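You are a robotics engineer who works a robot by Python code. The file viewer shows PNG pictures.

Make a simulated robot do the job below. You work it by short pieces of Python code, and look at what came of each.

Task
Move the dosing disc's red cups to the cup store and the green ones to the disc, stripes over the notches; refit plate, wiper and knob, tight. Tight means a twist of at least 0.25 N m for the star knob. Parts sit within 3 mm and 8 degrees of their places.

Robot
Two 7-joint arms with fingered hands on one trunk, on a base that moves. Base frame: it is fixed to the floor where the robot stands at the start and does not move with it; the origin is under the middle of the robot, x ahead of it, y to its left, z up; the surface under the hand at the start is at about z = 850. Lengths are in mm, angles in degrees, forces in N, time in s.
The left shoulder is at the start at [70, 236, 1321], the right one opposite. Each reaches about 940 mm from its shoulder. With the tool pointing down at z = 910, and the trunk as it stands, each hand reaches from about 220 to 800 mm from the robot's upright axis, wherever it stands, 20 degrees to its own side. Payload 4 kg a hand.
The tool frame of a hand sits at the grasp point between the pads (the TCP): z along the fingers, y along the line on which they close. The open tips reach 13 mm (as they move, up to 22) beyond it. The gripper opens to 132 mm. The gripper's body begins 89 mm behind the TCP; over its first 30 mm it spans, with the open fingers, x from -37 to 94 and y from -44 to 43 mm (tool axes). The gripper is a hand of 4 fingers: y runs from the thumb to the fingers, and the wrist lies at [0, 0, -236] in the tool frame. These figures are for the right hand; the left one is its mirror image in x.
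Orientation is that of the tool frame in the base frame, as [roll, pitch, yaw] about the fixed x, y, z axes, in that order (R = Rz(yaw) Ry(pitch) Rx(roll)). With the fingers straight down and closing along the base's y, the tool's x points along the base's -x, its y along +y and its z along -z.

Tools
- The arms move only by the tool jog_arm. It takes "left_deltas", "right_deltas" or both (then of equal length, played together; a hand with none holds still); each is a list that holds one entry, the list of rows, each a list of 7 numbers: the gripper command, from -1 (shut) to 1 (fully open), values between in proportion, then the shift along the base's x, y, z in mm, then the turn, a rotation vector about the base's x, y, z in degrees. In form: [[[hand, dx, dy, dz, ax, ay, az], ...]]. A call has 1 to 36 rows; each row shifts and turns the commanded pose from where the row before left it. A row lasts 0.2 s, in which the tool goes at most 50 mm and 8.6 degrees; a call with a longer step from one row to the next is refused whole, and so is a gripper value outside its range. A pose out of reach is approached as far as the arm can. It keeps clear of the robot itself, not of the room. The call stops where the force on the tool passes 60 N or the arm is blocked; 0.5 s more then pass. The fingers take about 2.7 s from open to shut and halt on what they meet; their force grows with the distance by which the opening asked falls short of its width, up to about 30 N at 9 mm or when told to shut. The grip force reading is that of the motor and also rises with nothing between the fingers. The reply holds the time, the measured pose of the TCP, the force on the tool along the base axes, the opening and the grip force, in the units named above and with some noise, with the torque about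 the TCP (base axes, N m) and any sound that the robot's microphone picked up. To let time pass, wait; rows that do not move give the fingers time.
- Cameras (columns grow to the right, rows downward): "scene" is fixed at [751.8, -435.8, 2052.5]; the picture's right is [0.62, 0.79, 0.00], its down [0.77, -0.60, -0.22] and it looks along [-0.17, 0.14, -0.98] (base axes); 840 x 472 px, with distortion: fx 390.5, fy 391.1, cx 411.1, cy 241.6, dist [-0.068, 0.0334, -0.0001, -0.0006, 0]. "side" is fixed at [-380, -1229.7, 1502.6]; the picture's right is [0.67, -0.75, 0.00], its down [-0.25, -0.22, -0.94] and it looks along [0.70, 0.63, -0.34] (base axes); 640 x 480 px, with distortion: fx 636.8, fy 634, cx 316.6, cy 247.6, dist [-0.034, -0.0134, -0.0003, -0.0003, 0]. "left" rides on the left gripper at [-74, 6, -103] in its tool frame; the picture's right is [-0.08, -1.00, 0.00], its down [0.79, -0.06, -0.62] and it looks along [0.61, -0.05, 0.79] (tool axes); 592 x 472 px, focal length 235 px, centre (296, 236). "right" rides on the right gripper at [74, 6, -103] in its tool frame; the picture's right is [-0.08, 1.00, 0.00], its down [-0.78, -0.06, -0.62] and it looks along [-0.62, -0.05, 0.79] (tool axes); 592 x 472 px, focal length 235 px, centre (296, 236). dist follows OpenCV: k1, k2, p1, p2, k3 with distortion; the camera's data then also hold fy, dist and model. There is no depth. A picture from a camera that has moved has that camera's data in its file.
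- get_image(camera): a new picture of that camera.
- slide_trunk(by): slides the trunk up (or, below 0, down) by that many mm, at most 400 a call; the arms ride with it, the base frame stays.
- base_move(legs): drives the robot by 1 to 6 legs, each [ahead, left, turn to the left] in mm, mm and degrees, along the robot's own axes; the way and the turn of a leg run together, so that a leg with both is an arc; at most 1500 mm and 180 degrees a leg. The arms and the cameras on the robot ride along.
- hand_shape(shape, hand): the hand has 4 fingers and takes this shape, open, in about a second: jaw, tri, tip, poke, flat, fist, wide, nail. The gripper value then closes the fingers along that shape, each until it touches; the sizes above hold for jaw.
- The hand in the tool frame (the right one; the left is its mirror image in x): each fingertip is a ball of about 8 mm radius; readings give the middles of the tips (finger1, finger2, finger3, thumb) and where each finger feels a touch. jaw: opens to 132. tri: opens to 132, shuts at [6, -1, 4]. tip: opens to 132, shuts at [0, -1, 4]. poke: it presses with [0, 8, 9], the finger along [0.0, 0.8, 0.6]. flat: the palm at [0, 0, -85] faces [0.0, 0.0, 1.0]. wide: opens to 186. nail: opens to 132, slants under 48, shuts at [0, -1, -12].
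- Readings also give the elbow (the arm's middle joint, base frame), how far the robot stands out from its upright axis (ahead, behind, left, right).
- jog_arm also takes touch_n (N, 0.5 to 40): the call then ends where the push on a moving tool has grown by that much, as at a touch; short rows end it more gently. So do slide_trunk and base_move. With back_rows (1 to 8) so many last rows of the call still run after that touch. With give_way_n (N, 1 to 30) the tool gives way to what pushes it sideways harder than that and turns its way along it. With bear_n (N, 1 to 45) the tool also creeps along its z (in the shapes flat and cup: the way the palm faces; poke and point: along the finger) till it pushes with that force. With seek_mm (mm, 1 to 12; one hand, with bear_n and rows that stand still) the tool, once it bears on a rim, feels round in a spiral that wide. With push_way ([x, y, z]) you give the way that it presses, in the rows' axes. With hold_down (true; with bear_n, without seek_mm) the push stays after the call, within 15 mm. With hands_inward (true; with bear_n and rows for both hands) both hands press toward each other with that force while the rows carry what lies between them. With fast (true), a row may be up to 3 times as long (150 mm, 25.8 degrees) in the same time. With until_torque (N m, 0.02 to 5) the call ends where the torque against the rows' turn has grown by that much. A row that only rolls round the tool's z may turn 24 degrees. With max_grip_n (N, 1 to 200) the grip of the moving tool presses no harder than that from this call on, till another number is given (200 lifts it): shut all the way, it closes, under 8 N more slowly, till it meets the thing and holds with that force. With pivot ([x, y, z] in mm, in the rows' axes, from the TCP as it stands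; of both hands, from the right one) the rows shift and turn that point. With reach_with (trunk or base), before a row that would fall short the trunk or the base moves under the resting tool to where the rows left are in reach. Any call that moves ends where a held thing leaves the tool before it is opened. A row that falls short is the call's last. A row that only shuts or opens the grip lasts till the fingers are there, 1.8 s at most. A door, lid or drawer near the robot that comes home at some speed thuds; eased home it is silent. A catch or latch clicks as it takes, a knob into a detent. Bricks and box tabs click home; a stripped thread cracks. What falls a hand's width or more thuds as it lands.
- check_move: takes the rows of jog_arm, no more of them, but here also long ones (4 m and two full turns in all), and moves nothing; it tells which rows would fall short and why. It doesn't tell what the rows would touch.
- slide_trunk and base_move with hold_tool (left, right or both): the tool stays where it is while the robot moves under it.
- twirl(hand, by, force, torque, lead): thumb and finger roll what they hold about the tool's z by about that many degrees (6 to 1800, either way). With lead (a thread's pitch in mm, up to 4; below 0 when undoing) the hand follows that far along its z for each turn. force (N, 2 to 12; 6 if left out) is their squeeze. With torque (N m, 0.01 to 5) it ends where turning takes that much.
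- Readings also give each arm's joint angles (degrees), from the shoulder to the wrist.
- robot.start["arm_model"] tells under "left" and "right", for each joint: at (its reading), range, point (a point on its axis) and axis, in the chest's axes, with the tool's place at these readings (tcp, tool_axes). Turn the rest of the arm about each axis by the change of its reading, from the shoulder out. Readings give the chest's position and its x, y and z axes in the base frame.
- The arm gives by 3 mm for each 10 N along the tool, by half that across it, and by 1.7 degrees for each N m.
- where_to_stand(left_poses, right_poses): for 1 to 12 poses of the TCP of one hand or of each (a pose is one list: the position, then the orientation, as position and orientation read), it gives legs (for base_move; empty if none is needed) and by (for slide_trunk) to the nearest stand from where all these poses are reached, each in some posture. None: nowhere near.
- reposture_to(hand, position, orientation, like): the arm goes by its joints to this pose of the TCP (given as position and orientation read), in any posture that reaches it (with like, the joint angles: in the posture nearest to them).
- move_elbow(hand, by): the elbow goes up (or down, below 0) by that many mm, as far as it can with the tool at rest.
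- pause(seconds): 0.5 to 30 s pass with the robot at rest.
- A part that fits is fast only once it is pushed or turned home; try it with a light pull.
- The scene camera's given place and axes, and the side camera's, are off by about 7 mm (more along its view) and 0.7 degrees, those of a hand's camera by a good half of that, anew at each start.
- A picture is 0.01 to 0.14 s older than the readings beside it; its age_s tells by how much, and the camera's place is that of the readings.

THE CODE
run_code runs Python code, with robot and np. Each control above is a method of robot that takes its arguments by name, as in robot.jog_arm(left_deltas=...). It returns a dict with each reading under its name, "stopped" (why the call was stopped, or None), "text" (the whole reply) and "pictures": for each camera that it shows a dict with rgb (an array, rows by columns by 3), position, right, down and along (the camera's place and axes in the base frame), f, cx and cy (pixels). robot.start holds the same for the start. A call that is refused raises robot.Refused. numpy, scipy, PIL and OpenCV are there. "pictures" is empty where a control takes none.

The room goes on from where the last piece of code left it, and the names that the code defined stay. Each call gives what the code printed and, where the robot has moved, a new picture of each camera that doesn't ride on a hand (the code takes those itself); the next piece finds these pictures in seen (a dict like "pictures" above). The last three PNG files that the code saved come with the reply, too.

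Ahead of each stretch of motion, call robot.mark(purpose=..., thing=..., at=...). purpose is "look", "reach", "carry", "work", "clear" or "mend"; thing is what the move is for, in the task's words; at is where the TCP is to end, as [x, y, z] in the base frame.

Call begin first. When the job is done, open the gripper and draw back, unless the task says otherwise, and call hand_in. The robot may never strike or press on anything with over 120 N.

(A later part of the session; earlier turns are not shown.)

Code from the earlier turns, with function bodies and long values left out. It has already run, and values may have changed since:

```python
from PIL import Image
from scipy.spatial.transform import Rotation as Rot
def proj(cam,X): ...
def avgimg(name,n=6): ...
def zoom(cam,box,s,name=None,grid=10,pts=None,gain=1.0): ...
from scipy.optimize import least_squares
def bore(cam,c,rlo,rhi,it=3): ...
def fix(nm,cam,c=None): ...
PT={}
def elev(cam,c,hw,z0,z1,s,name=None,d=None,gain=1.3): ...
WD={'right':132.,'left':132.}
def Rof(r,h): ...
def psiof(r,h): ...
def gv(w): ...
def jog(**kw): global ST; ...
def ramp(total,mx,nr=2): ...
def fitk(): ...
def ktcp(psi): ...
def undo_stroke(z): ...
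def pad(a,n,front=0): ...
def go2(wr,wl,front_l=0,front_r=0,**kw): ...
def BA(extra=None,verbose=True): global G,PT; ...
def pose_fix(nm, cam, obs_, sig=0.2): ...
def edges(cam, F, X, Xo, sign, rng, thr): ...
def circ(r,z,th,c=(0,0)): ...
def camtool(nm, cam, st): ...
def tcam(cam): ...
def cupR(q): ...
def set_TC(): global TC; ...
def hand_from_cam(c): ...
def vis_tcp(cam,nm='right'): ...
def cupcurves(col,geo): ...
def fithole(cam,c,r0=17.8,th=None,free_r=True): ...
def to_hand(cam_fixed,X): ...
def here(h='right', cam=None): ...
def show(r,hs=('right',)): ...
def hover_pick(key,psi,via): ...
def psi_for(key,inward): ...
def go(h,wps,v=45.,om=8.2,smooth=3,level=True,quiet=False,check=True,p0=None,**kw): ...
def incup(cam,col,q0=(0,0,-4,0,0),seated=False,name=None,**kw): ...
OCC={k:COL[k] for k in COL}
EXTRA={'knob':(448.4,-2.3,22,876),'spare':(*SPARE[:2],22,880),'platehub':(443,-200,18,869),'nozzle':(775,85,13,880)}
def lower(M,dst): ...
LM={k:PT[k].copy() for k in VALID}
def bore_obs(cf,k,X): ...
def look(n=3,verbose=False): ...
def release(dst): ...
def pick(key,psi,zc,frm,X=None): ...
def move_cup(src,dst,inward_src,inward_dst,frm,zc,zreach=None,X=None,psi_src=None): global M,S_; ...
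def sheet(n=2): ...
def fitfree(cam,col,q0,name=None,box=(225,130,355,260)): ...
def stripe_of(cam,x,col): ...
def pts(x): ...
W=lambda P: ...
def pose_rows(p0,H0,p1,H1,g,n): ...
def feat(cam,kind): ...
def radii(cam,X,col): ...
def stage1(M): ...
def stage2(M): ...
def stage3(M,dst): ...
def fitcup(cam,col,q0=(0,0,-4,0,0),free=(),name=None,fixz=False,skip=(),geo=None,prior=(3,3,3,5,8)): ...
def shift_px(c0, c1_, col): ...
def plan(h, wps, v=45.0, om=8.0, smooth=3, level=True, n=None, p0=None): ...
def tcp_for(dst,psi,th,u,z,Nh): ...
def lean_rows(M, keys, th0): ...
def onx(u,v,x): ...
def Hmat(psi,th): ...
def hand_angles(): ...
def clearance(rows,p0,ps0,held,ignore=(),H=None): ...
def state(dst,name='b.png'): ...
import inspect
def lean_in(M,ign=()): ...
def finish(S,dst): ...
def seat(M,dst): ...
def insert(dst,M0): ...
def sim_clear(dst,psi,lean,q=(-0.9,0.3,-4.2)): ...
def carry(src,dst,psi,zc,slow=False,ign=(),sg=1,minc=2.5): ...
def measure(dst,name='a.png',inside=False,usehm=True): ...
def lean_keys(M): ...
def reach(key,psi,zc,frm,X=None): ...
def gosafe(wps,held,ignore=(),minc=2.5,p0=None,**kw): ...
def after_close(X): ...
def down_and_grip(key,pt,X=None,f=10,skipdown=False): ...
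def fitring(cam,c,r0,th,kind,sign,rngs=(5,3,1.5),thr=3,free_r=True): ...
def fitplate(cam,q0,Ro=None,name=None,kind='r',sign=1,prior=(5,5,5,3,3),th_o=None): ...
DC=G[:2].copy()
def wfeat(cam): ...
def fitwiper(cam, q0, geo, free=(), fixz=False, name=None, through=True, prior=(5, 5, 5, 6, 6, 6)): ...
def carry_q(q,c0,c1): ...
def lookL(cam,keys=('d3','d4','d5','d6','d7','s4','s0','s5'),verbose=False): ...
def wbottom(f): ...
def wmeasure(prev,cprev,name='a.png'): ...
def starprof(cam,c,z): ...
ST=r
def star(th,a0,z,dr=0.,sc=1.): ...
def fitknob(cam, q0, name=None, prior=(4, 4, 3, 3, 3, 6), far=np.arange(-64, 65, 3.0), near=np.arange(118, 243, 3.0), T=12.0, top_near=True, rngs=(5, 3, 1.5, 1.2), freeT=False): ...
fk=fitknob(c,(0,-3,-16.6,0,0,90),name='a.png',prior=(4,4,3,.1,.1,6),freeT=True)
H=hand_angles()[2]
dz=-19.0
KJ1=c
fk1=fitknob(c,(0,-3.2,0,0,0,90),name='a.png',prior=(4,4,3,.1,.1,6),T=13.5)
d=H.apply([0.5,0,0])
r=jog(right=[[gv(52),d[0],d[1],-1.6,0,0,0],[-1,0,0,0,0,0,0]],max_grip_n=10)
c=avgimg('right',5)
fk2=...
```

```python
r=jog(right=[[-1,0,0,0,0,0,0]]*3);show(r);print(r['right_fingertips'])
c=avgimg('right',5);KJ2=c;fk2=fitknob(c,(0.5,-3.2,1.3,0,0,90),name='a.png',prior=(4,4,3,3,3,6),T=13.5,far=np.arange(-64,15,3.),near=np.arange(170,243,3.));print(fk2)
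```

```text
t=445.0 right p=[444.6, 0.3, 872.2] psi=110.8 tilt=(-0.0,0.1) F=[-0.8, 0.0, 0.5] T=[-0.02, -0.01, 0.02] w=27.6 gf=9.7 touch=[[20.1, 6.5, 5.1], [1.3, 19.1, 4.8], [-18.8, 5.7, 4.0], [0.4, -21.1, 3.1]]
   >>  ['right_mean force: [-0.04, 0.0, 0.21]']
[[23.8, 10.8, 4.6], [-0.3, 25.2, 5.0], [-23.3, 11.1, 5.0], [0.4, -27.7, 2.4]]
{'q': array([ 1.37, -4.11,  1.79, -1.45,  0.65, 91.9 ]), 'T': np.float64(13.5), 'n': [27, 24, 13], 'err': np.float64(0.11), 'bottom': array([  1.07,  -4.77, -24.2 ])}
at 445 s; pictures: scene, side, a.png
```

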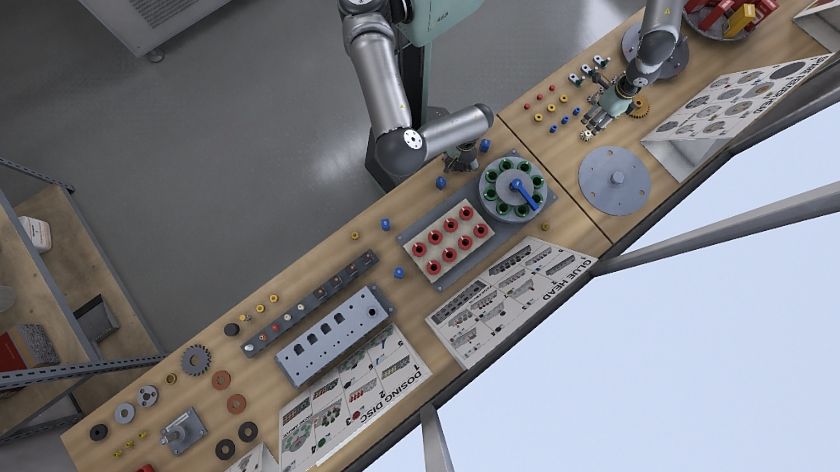

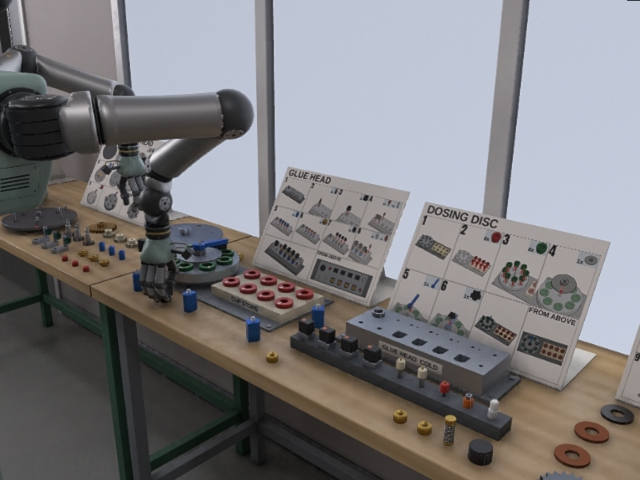

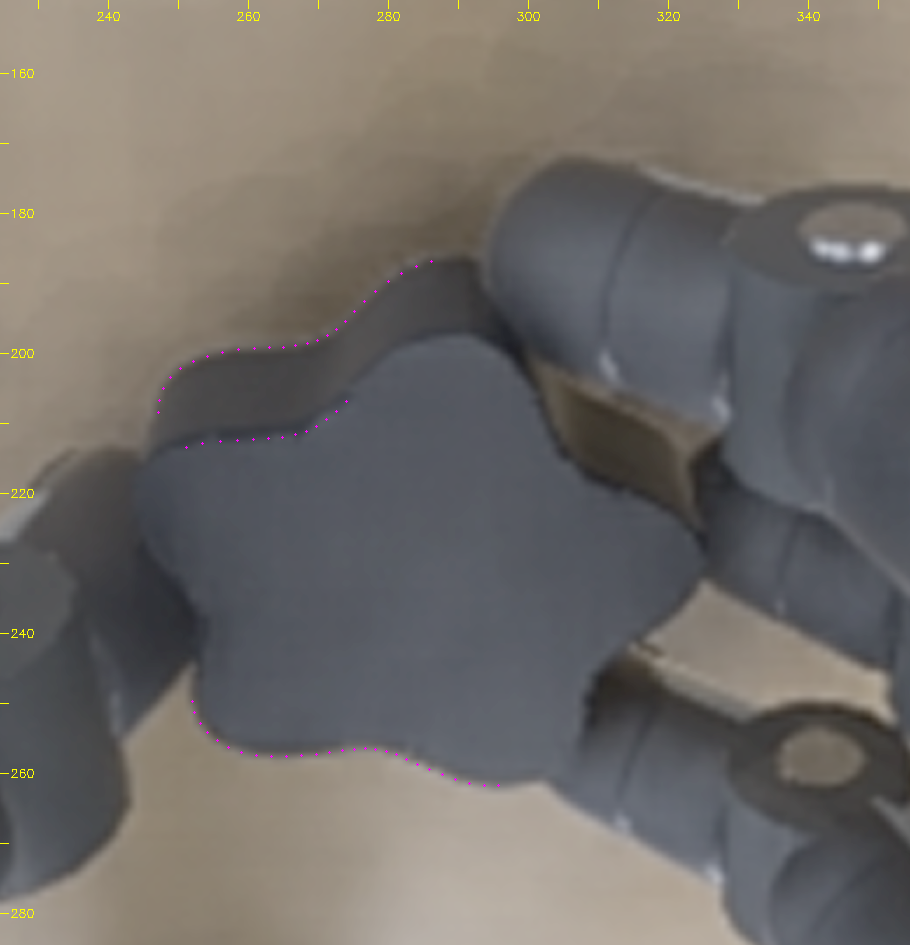

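```python
src=inspect.getsource(star).replace("sc=1.","sc=0.984");exec(src)
KF=dict(T=13.3,far=np.arange(-64,15,3.),near=np.arange(170,243,3.))
print(fitknob(KJ1,fk1['q'],prior=(4,4,3,.1,.1,6),T=13.3))
fk2=fitknob(KJ2,(0,-3.9,3.6,0,0,91.5),**KF);print(fk2)
def lookR(n=5,keys=tuple('d%d'%i for i in range(8))+('s0','s4'),verbose=False):
    cam=avgimg('right',n);cf=fix('right',cam);oo=[]
    for k in keys:
        X=LM.get(k,PT[k]);r0=13.9 if OCC[k]=='g' else 10.4;v=X-cf['position']
        if v@cf['along']<60 or -v[2]/np.linalg.norm(v)<0.7: continue
        uv=proj(cf,circ(r0+2,X[2],np.arange(0,360,20.),X[:2])[0])
        if uv.min()<1 or uv[:,0].max()>590 or uv[:,1].max()>470: continue
        try: c,r,e,m=bore(cf,X,r0-3.5,r0+3.5)
        except Exception: continue
        ok=abs(r-r0)<0.5 and e<0.3 and m>=35 and np.linalg.norm(c-X)<3
        if verbose: print('   ',k,(c-X).round(2),round(r,2),round(e,2),m,ok)
        if ok: oo.append((X,*proj(cf,c)[0]))
    c1=pose_fix('right',cam,oo,sig=0.3)[0] if oo else cf
    return cam,c1,hand_from_cam(c1)[0],len(oo)
EXTRA.pop('knob',None)
KQ=np.array([0.,-4.0]);PS0=234.
TT=DC-Rot.from_euler('z',PS0,degrees=True).apply([*KQ,0])[:2]
robot.mark(purpose='carry',thing='star knob',at=[*TT,966])
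p=here();u=(TT-p[:2])/np.linalg.norm(TT-p[:2]);ps=psiof(ST,'right')
wps=[((p[0],p[1],p[2]+8),ps,0,7),((p[0],p[1],p[2]+50),ps,0,22),((*(p[:2]+20*u),965),ps+22,0,30),((*(p[:2]+90*u),998),ps+66,0,36),((*(TT-12*u),998),PS0-6,0,36),((*TT,990),PS0,0,18),((*TT,978),PS0,0,9)]
r=go('right',wps,p0=p);print(r['right_fingertips'],[l for l in r['text'].split('\n') if 'allow' in l])
c,c1,pt,nobs=lookR(verbose=True);print(pt,nobs);KJ3=c1
fk3=fitknob(c,fk2['q'],name='a.png',**KF);print(fk3);Image.fromarray(c['rgb']).save('b.png')
```

```text
{'q': array([ 0.08, -3.23,  1.39,  0.02,  0.  , 90.41]), 'T': np.float64(13.3), 'n': [43, 41, 30], 'err': np.float64(0.15), 'bottom': array([  0.08,  -3.22, -24.61])}
{'q': array([ 0.11, -3.9 ,  3.44, -1.42,  0.64, 91.92]), 'T': np.float64(13.3), 'n': [27, 24, 13], 'err': np.float64(0.1), 'bottom': array([ -0.17,  -4.55, -22.55])}
t=449.9 right p=[625.4, 71.4, 978.0] psi=234.0 tilt=(-0.2,0.3) F=[0.1, -0.1, 0.2] T=[0.01, 0.01, -0.02] w=27.0 gf=10.4 touch=[[20.4, 5.7, 4.3], [0.6, 19.2, 4.6], [-19.1, 5.6, 5.3], [-0.1, -21.2, 3.2]]
[[23.8, 10.8, 4.6], [-0.3, 25.2, 5.0], [-23.3, 11.1, 5.0], [0.4, -27.7, 2.4]] ["right joints allow a turn about the tool's z of: [330.0, -30.0]"]
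    d0 [1.37 0.27 0.  ] 13.57 0.09 45 True
    d1 [-0.64  0.13  0.  ] 12.48 1.01 56 False
    d2 [0.42 0.52 0.  ] 14.17 1.2 60 False
    d4 [0.35 0.25 0.  ] 13.66 0.23 50 True
    d5 [0.39 0.51 0.  ] 13.83 0.1 50 True
    d6 [ 0.51 -0.03  0.  ] 13.82 0.08 49 True
    d7 [0.93 0.15 0.  ] 13.73 0.1 47 True
[624.98050516  69.93829136 977.38227989] 5
{'q': array([-0.06, -3.85,  3.61, -2.02,  1.36, 91.72]), 'T': np.float64(13.3), 'n': [26, 25, 13], 'err': np.float64(0.1), 'bottom': array([ -0.68,  -4.77, -22.36])}
at 450 s; pictures: scene, side, a.png, b.png
```

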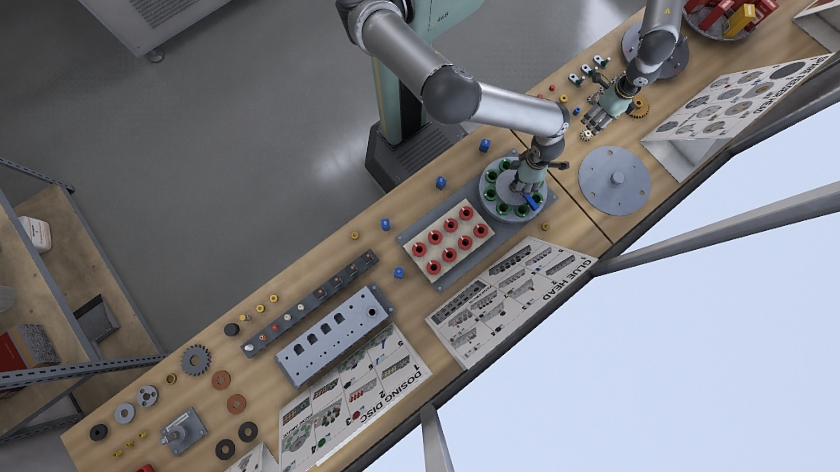

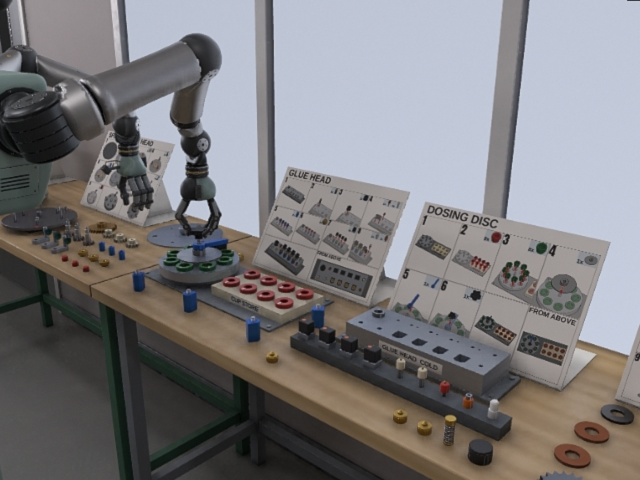

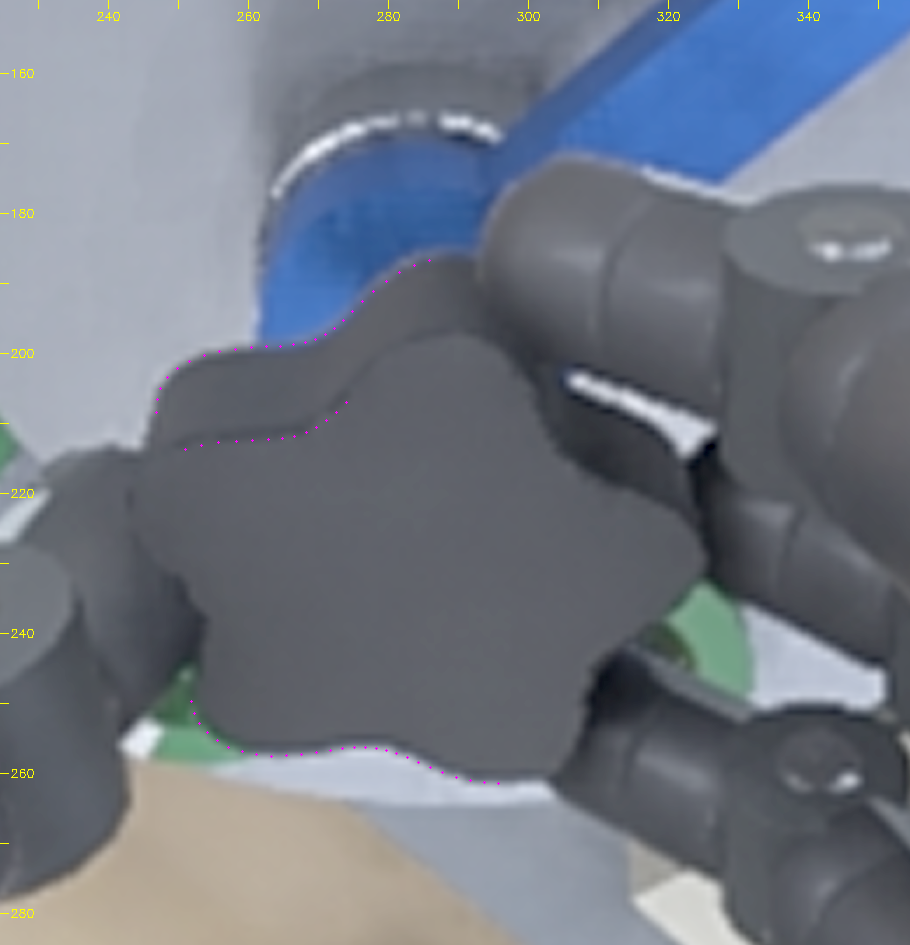

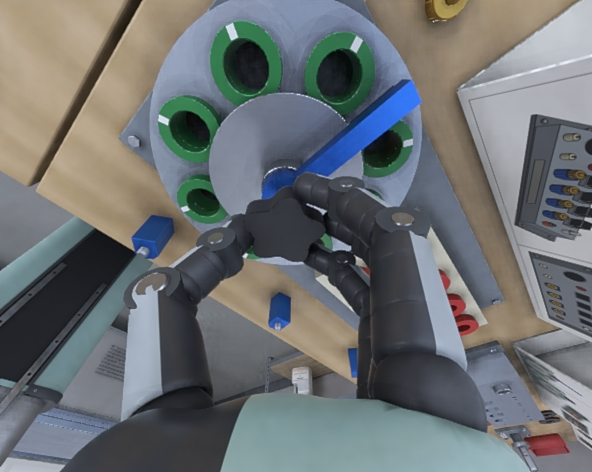

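```python
def knobpose(prev,name='a.png'):
    c,c1,pt,nobs=lookR();f=fitknob(c,prev['q'],name=name,**KF);p,H=hand_from_cam(c1)
    q=f['q'].copy();q[4]-=0.8;q[3]+=0.2
    B=p+H@(cupR(q).apply([0,0,-26])+q[:3]);Tp=p+H@q[:3];ax=(Tp-B)/26
    print(f"  knob in hand {f['q']} top {Tp.round(2)} bottom-axis {(B-[*DC,0]).round(2)} tilt {np.degrees(ax[:2]).round(1)} lm {nobs} tcp {pt.round(2)}")
    return dict(f=f,q=f['q'],B=B,T=Tp,pt=pt,ax=ax,cam=c1)
K0=knobpose(fk3)
rv=np.cross(K0['ax'],[0,0,1]);rv=np.degrees(rv)*0.85;d=np.r_[DC,952.3]-K0['B'];print(rv,d)
r=jog(right=[[-1,*(d*[1,1,0.5]),*rv],[-1,0,0,d[2]*0.5,0,0,0]],pivot=(K0['B']-K0['pt']).tolist());show(r)
K1=knobpose(K0)
Dn=avgimg('side',12);elev(fix('side',Dn),DC,45,910,1000,10,'b.png',gain=1.6);
```

```text
knob in hand [-0.07 -3.83  3.63 -2.07  1.38 91.68] top [621.94  72.23 981.05] bottom-axis [  1.28   0.14 955.07] tilt [ 1.5 -1.8] lm 5 tcp [624.98  69.94 977.39]
[-1.54952405 -1.2427989   0.        ] [-1.28120309 -0.14070959 -2.76828462]
t=450.7 right p=[623.7, 72.1, 976.1] psi=233.9 tilt=(1.1,-1.5) F=[-0.3, 0.4, 0.7] T=[-0.07, -0.01, -0.03] w=27.0 gf=9.4 touch=[[19.9, 5.9, 5.1], [1.0, 18.8, 4.7], [-19.0, 6.1, 4.9], [0.1, -20.8, 3.0]]
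  knob in hand [-0.12 -3.76  3.71 -2.    1.44 91.66] top [619.5   73.22 978.64] bottom-axis [ -0.57   0.34 952.64] tilt [ 0.2 -0.1] lm 4 tcp [622.53  70.81 975.04]
at 451 s; pictures: scene, side, a.png, b.png
```

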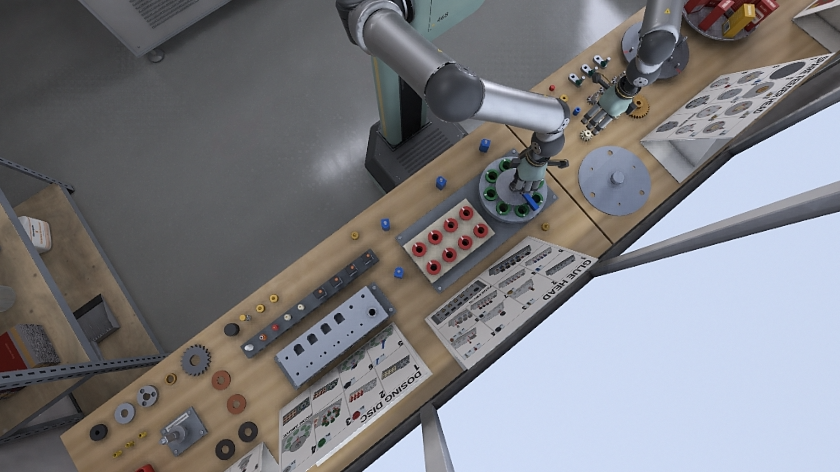

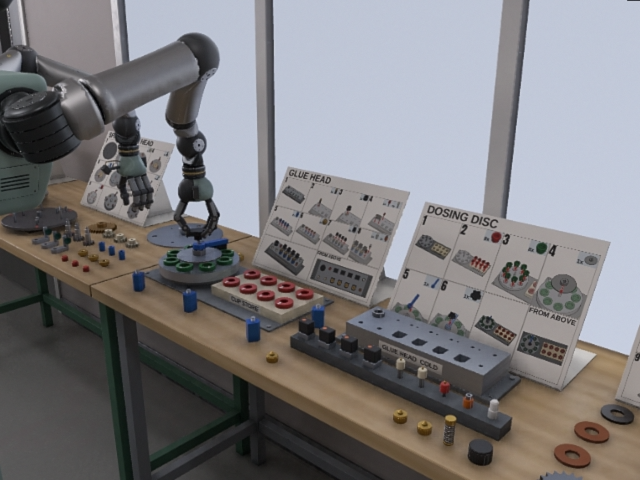

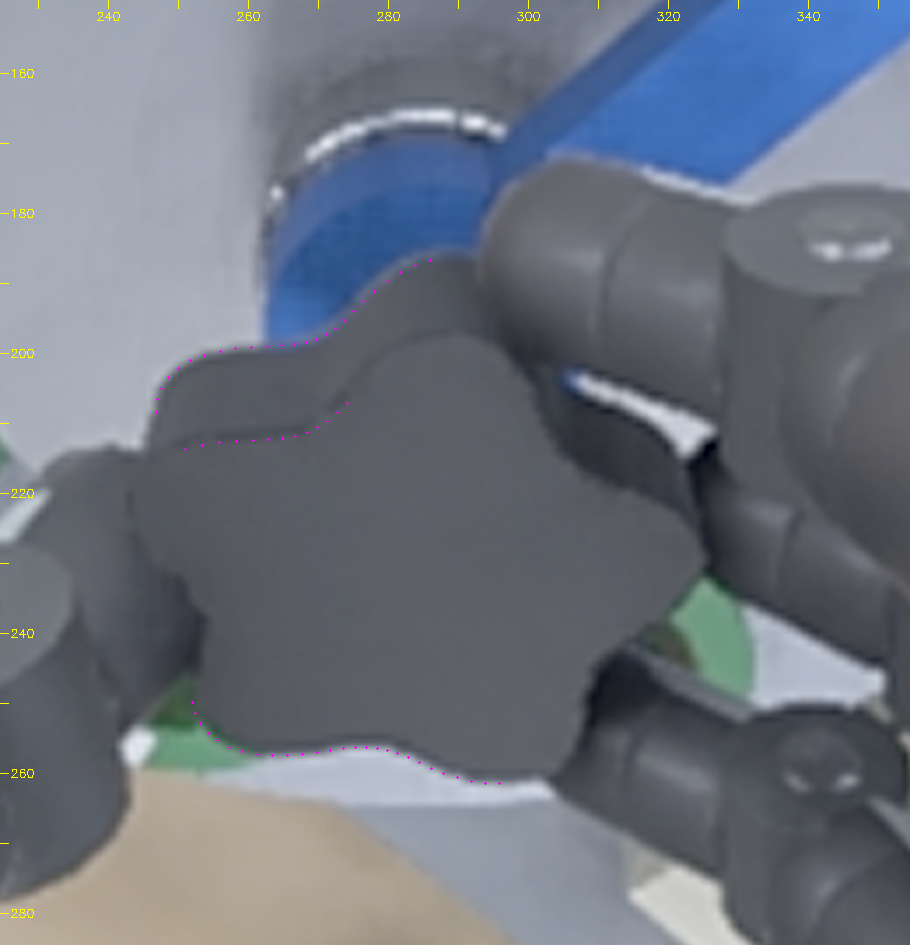

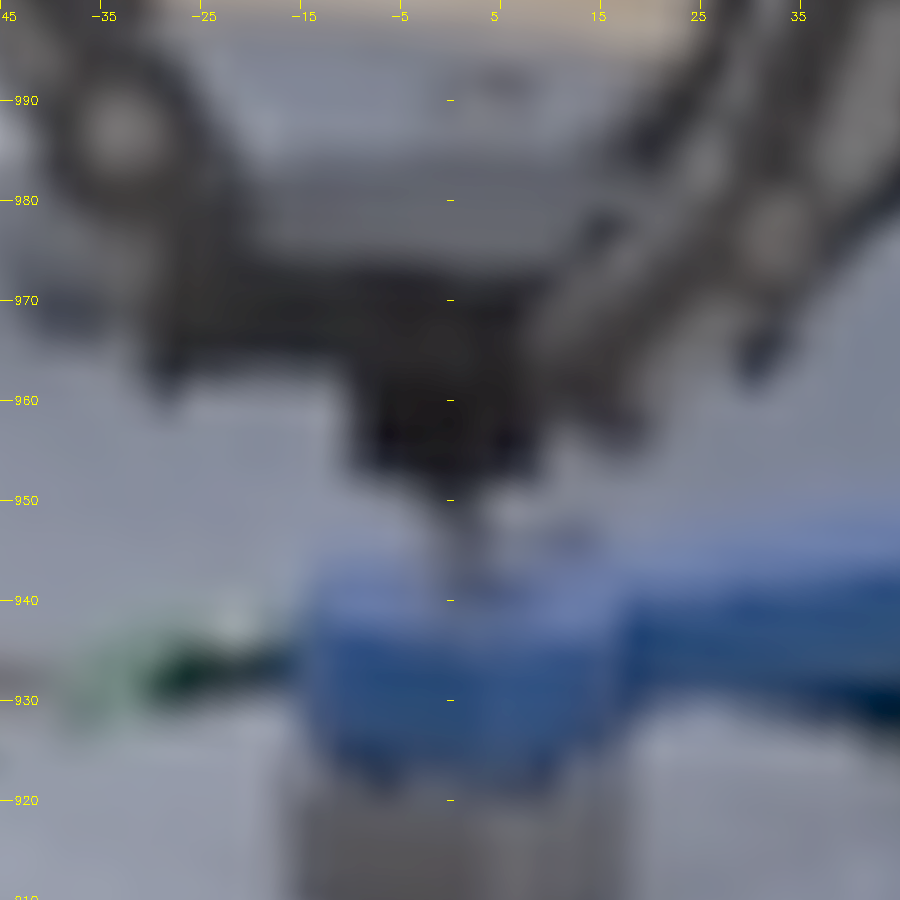

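```python
r=jog(right=[[-1,0.55,-0.35,-1.2,0,0,0]]+[[-1,0,0,-1.3,0,0,0]]*7,touch_n=2.5);show(r)
K2=knobpose(K1)
Dn=avgimg('side',12);elev(fix('side',Dn),DC,45,910,1000,10,'b.png',gain=1.6);
```

```text
t=452.9 right p=[623.3, 71.0, 967.5] psi=233.9 tilt=(1.2,-1.5) F=[0.1, -2.3, 0.6] T=[0.04, 0.0, -0.02] w=27.3 gf=10.2 touch=[[20.0, 6.2, 4.7], [1.1, 18.8, 5.3], [-18.8, 5.4, 5.1], [0.8, -19.9, 2.8]]
   >> stopped in row 8 (right hand): the force on the tool changed by as much as was asked; the commanded pose now l []
  knob in hand [ 0.11 -3.57  3.81 -2.94  2.03 91.45] top [619.44  72.2  970.14] bottom-axis [ -0.79  -0.16 944.14] tilt [ 0.5 -1.2] lm 4 tcp [622.46  70.1  966.43]
at 453 s; pictures: scene, side, a.png, b.png
```

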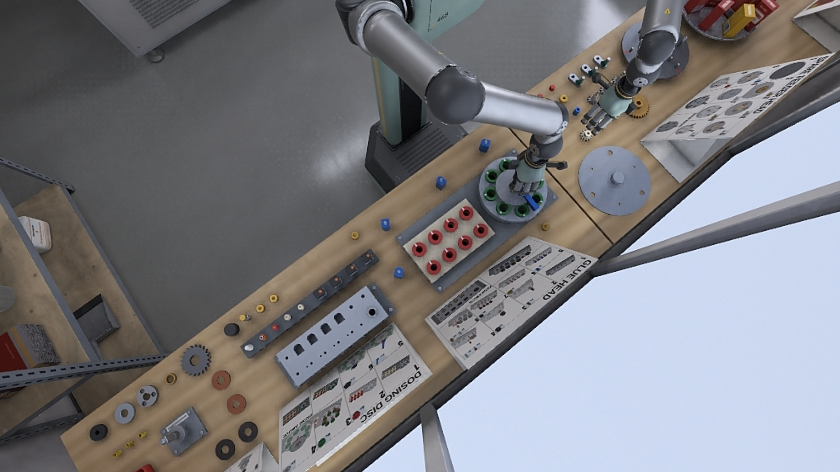

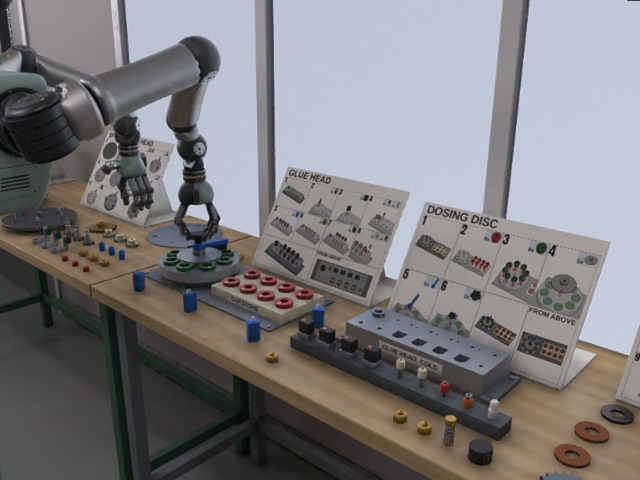

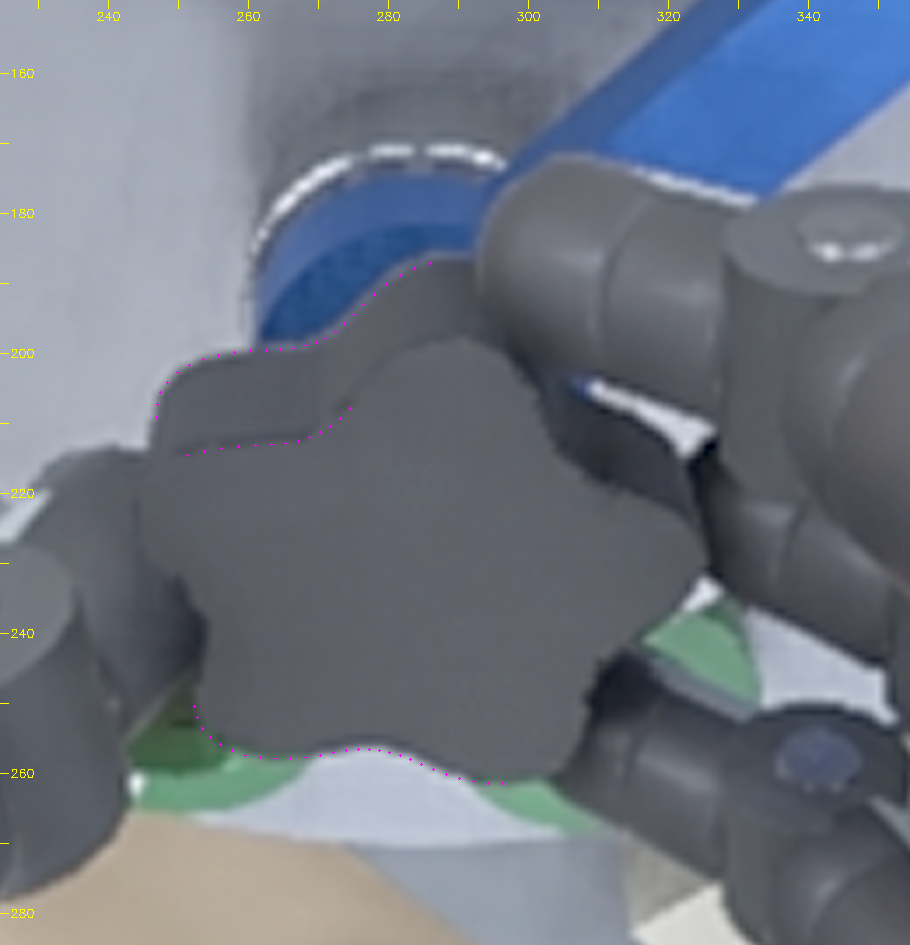

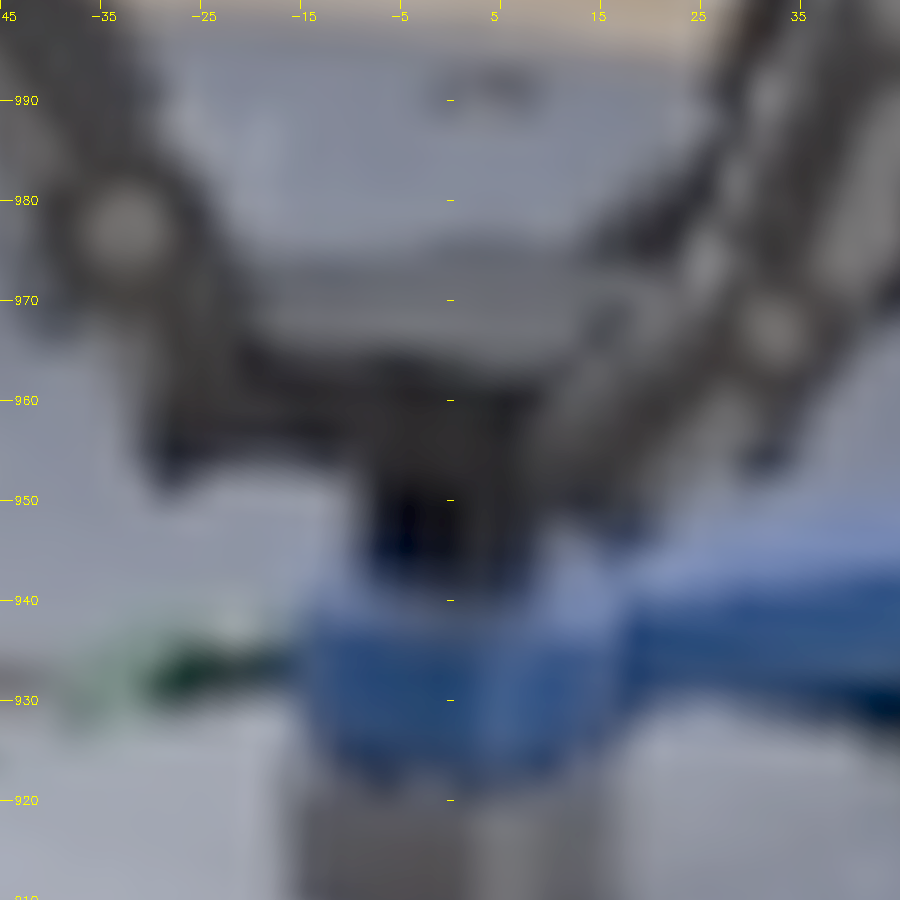

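```python
def turn_rows(total,mx,g,dz=0.,dxy=(0,0),pre=0.):
    da=np.array(ramp(total,mx,2));rows=np.c_[np.full(len(da),g),0*da,0*da,dz*da/da.sum(),0*da,0*da,da]
    rows[:2,1:3]+=np.array(dxy)/2;rows[:2,3]+=pre/2
    return rows
robot.mark(purpose='work',thing='star knob',at=[*DC,965])
pv=(K2['T']+K2['B'])/2-K2['pt'];print(pv)
rows=turn_rows(-288,15,-1,dz=-1.0,dxy=(0,-0.15),pre=-0.8)
r=jog(right=rows,fast=True,pivot=pv.tolist(),until_torque=0.2);show(r)
K3=knobpose(K2)
```

```text
[-3.13514144  2.37871259 -9.28641969]
t=457.6 right p=[623.1, 75.7, 964.9] psi=-53.8 tilt=(1.6,0.3) F=[0.4, -0.9, 1.4] T=[0.01, 0.01, 0.04] w=27.2 gf=10.5 touch=[[20.6, 5.2, 5.1], [1.0, 18.1, 4.9], [-18.4, 5.5, 4.2], [1.0, -21.6, 3.5]]
  knob in hand [ 1.1  -4.85  2.91 -1.98  1.91 92.39] top [620.16  70.63 967.32] bottom-axis [ -0.    -2.2  941.32] tilt [ 0.4 -0.2] lm 4 tcp [623.51  74.4  964.53]
at 458 s; pictures: scene, side, a.png
```

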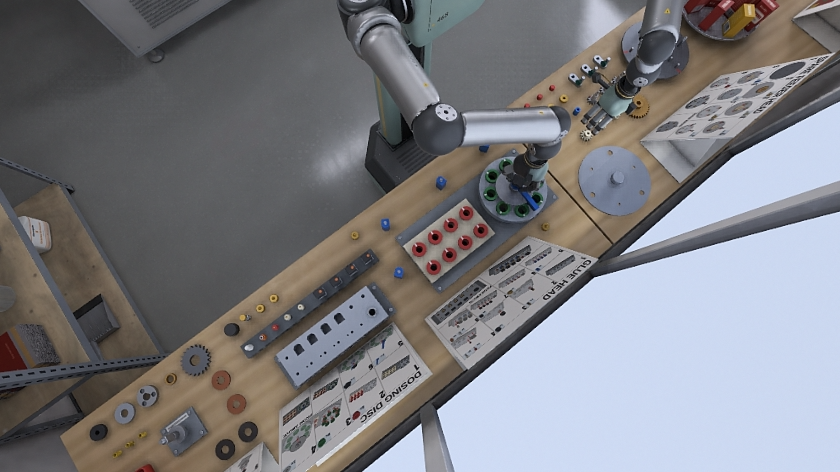

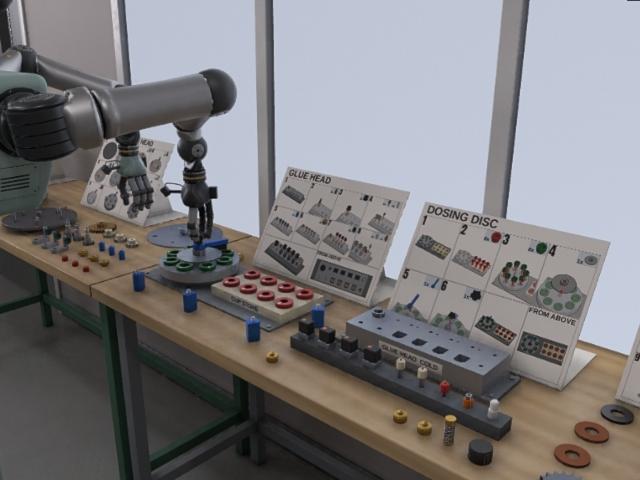

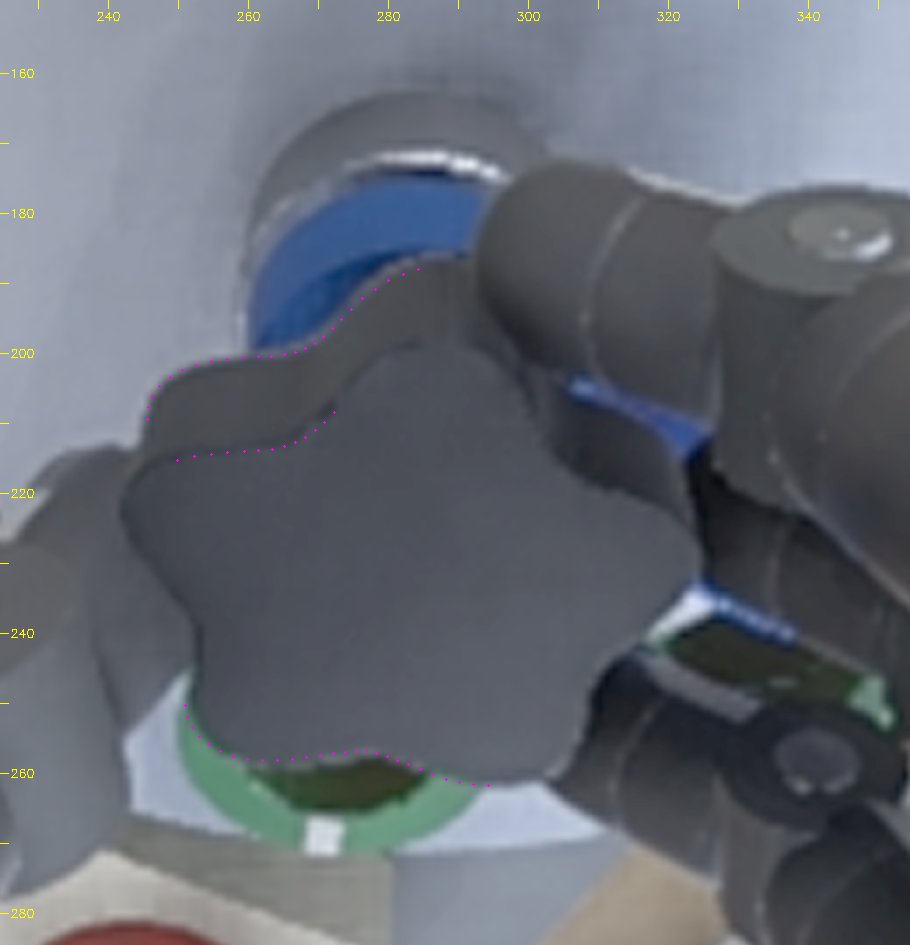

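```python
def pvw(ps): return Rot.from_euler('z',ps,degrees=True).apply([-0.05,-3.95,0]).tolist()
def rewind(dz=0.,dxy=(0,0),total=288.,f=12):
    robot.mark(purpose='work',thing='star knob',at=[*DC,ST['right_position'][2]-1])
    rows=np.r_[[[gv(60),0,0,0,0,0,0]],turn_rows(total,24,gv(60),dz=dz,dxy=dxy)]
    r=jog(right=rows,fast=True,pivot=pvw(psiof(ST,'right')));show(r)
    c,c1,pt,nobs=lookR();f_=fitknob(c,(0,-4,3.5,-1.5,1,91),T=13.3,name='a.png');p,H=hand_from_cam(c1)
    print('  free knob in hand',f_['q'],'top',(p+H@f_['q'][:3]).round(2),'lm',nobs,'err',f_['err'])
    return f_
def stroke(total=-288.,f=12,tq=0.15,mx=20):
    r=jog(right=[[-1,0,0,0,0,0,0]]*3,max_grip_n=f);show(r)
    r=jog(right=turn_rows(total,mx,-1,dz=total/360*1.25),fast=True,pivot=pvw(psiof(ST,'right')),until_torque=tq);show(r);return r
fr=rewind(dz=0.3)
```

```text
t=462.3 right p=[624.2, 72.6, 964.0] psi=234.1 tilt=(1.1,-1.4) F=[0.4, -0.3, 0.2] T=[0.01, -0.01, -0.02] w=60.6 gf=0.0 touch=None
  free knob in hand [ 1.64 -4.11  4.21 -0.62 -0.18 95.56] top [619.16  71.54 967.98] lm 5 err 0.19
at 462 s; pictures: scene, side, a.png
```

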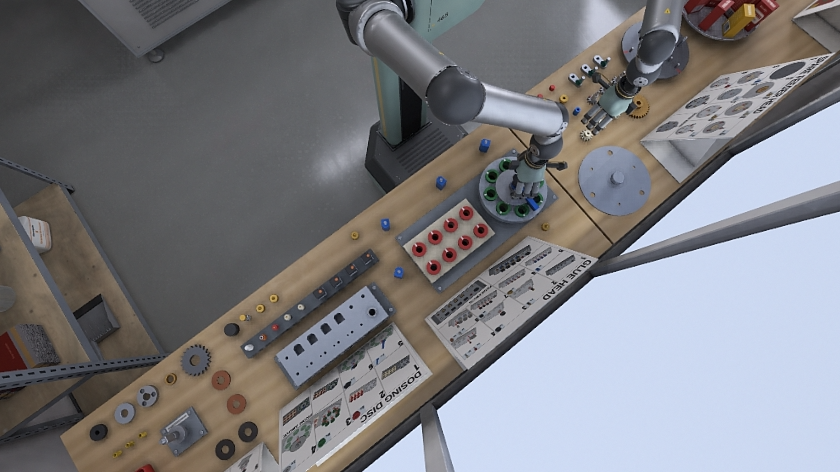

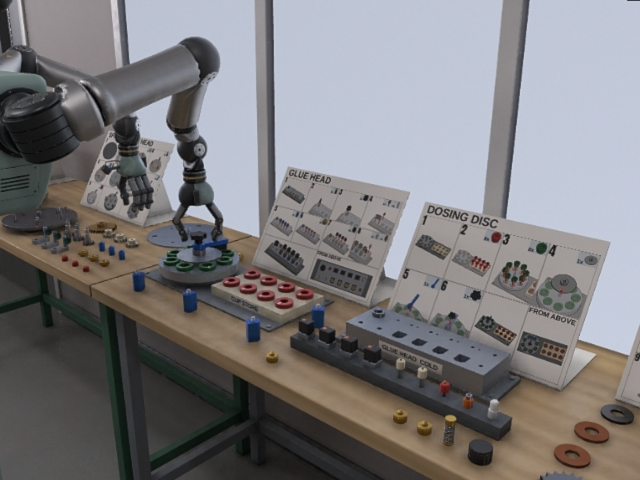

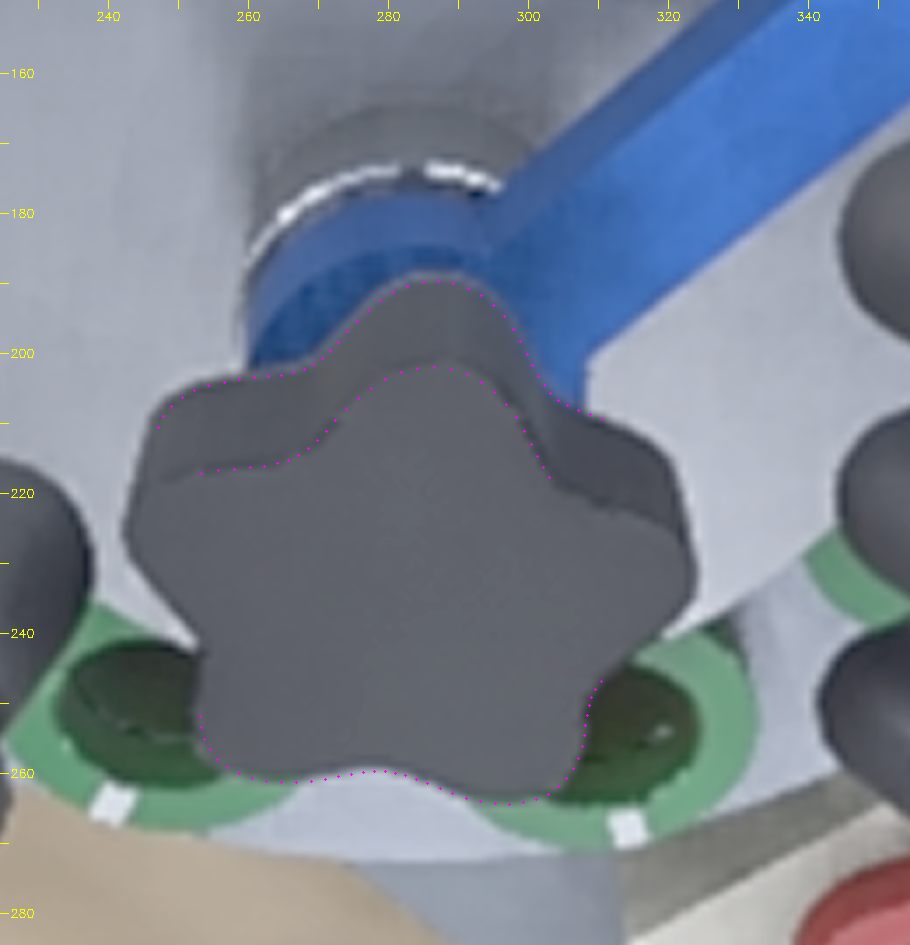

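```python
def stroke(fr,total=-288.,f=12,tq=0.15,mx=20):
    q=fr['q'];H=hand_angles()[2];e=H.apply(q[:3]-[0.6,-4.0,3.3])*0.6;da=np.clip(q[5]-91.8,-6,6)*0.7
    first=[[gv(49),*e,0,0,da]] if np.linalg.norm(e)>0.6 or abs(da)>2 else []
    r=jog(right=first+[[-1,0,0,0,0,0,0]]*3,max_grip_n=f);show(r)
    assert r['right_grip_force']>5
    r=jog(right=turn_rows(total,mx,-1,dz=total/360*1.25),fast=True,pivot=pvw(psiof(ST,'right')),until_torque=tq);show(r);return r
r=stroke(fr)
if not r['stopped']: fr=rewind()
```

```text
t=464.4 right p=[622.6, 70.1, 963.9] psi=236.5 tilt=(1.0,-1.5) F=[0.8, -0.1, 0.4] T=[0.0, 0.0, -0.03] w=28.1 gf=0.5 touch=[[19.7, 5.8, 4.9], None, [-19.4, 6.2, 5.5], [0.0, -22.3, 3.0]]
   >>  ['right_mean force: [-0.38, 0.17, 0.12]']
Traceback (most recent call last):
  File "code143", line 7, in <module>
    r=stroke(fr)
  File "code143", line 5, in stroke
    assert r['right_grip_force']>5
           ^^^^^^^^^^^^^^^^^^^^^^^
AssertionError
at 464 s; pictures: scene, side
```

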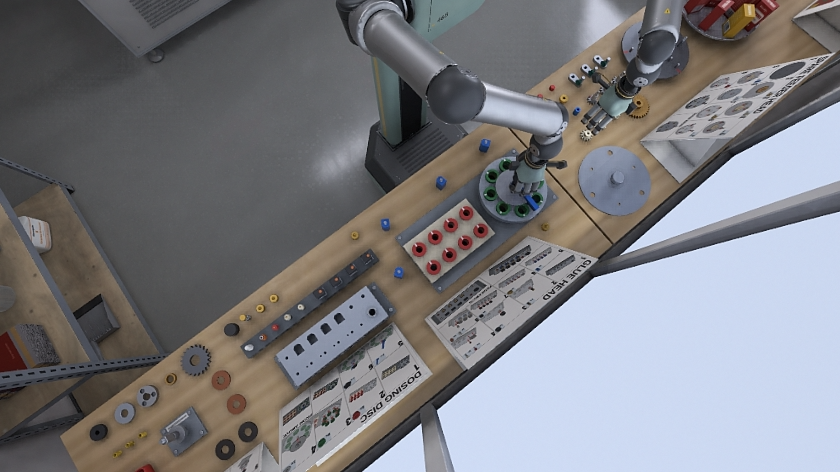

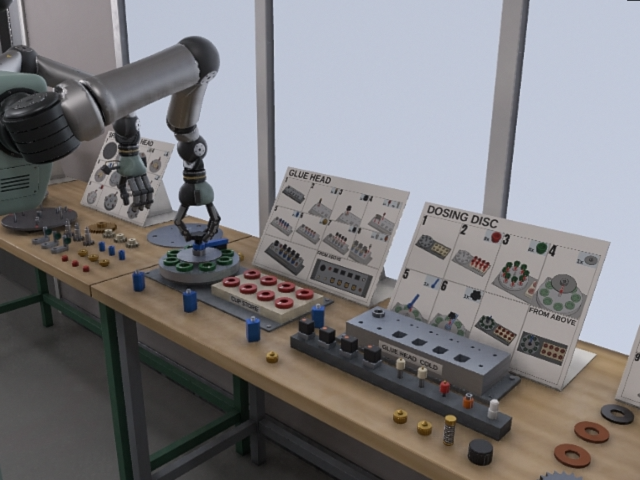

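```python
def stroke(fr,total=-288.,f=12,tq=0.15,mx=20,closed=False):
    if not closed:
        q=fr['q'];H=hand_angles()[2];e=H.apply(q[:3]-[0.6,-4.0,3.3])*0.6;da=np.clip(q[5]-91.8,-6,6)*0.7
        first=[[gv(49),*e,0,0,da]] if np.linalg.norm(e)>0.6 or abs(da)>2 else []
        r=jog(right=first+[[-1,0,0,0,0,0,0]]*4,max_grip_n=f);show(r)
        assert sum(t is not None for t in r.get('right_touch') or [])>=3
    r=jog(right=turn_rows(total,mx,-1,dz=total/360*1.25),fast=True,pivot=pvw(psiof(ST,'right')),until_torque=tq);show(r);return r
r=stroke(fr,closed=True)
if not r['stopped']: fr=rewind()
```

```text
t=468.3 right p=[625.1, 74.7, 963.5] psi=-51.6 tilt=(1.8,0.4) F=[3.4, -0.8, -0.2] T=[0.01, 0.01, 0.04] w=25.6 gf=12.1 touch=[[20.4, 4.8, 4.7], [0.6, 17.8, 5.4], [-18.4, 6.8, 4.6], [2.0, -21.3, 4.1]]
t=473.0 right p=[622.0, 70.6, 962.2] psi=236.8 tilt=(1.1,-1.6) F=[-0.9, 1.0, 0.0] T=[0.01, 0.0, -0.01] w=60.8 gf=0.0 touch=None
  free knob in hand [-0.24 -3.85  6.18 -1.37  1.59 94.43] top [619.5   72.53 968.48] lm 4 err 0.21
at 473 s; pictures: scene, side, a.png
```

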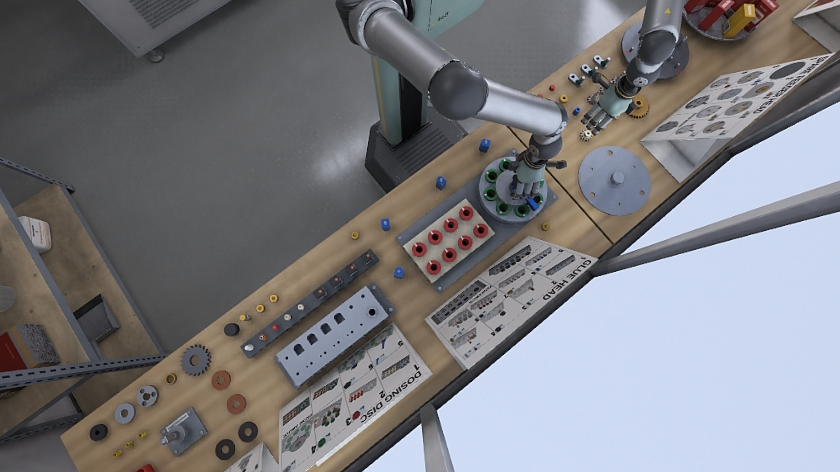

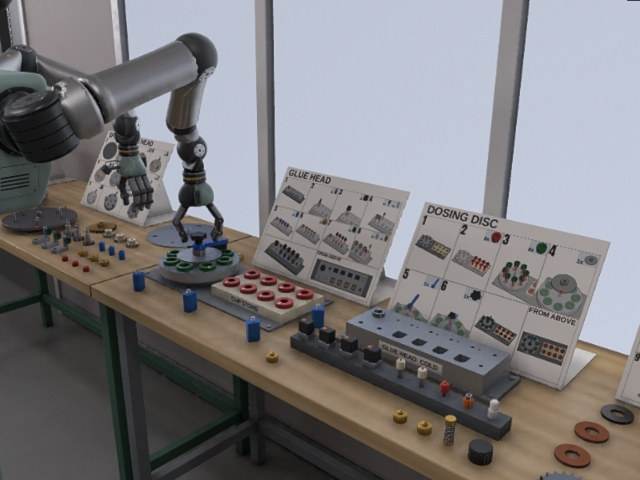

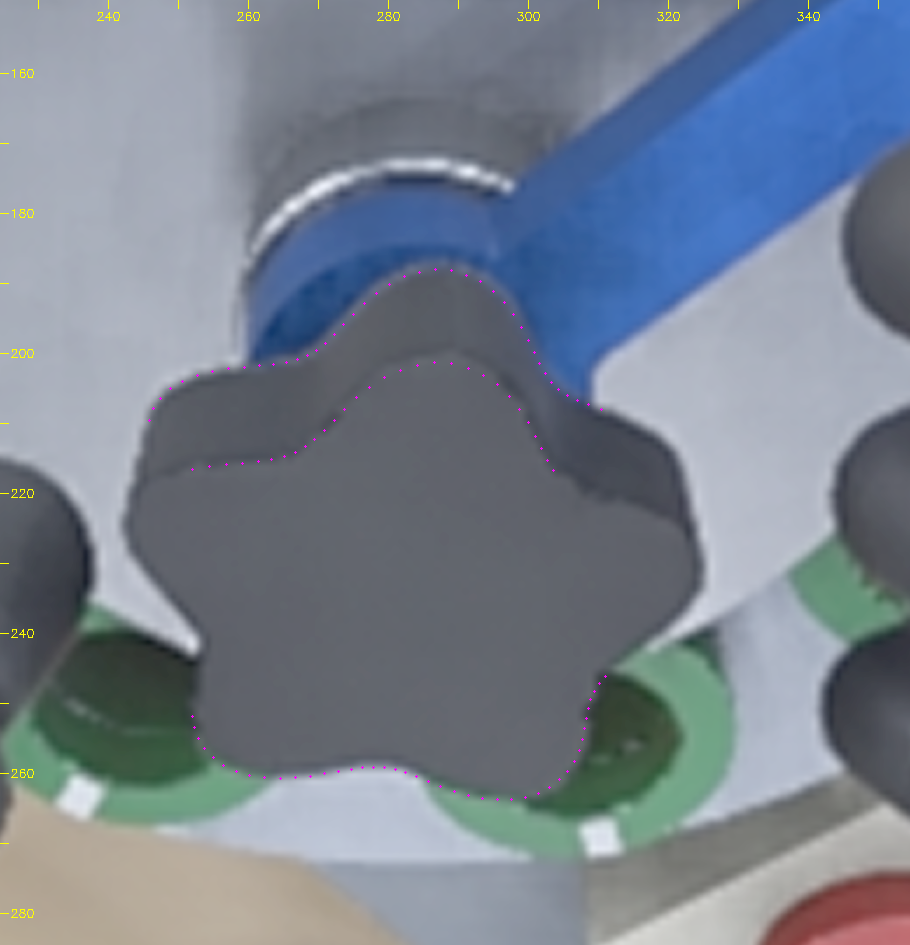

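```python
def topz(fr):
    c,c1,pt,nobs=lookR();f_=fitknob(c,fr['q'],T=13.3);p,H=hand_from_cam(c1);Tp=p+H@f_['q'][:3];v=c1['position']-Tp
    s=((DC-Tp[:2])@v[:2])/(v[:2]@v[:2]);return round(float(Tp[2]+s*v[2]),2)
print(topz(fr))
r=stroke(fr)
if not r['stopped']: fr=rewind(total=290.5);print(topz(fr))
```

```text
969.26
t=475.2 right p=[623.3, 71.1, 964.3] psi=238.5 tilt=(1.1,-1.6) F=[1.1, -0.5, 0.3] T=[-0.05, -0.05, 0.01] w=27.4 gf=5.2 touch=[[20.0, 4.5, 5.2], None, [-18.7, 6.1, 5.2], [3.7, -24.3, 5.4]]
   >>  ['right_mean force: [-0.27, -0.11, 0.01]']
t=479.0 right p=[622.8, 75.9, 963.5] psi=-49.6 tilt=(1.8,0.7) F=[3.2, -0.3, 1.4] T=[0.0, -0.02, 0.05] w=27.1 gf=12.2 touch=[[19.9, 6.7, 4.7], [1.5, 18.6, 5.4], [-18.5, 6.9, 4.8], [1.3, -21.8, 2.9]]
t=484.0 right p=[622.6, 70.5, 963.2] psi=241.3 tilt=(1.3,-1.3) F=[-0.4, -0.2, 0.4] T=[0.04, 0.0, 0.02] w=60.7 gf=0.0 touch=None
  free knob in hand [-0.31 -3.58  4.39 -1.25  1.81 90.5 ] top [619.44  72.4  967.35] lm 4 err 0.18
968.33
at 484 s; pictures: scene, side, a.png
```

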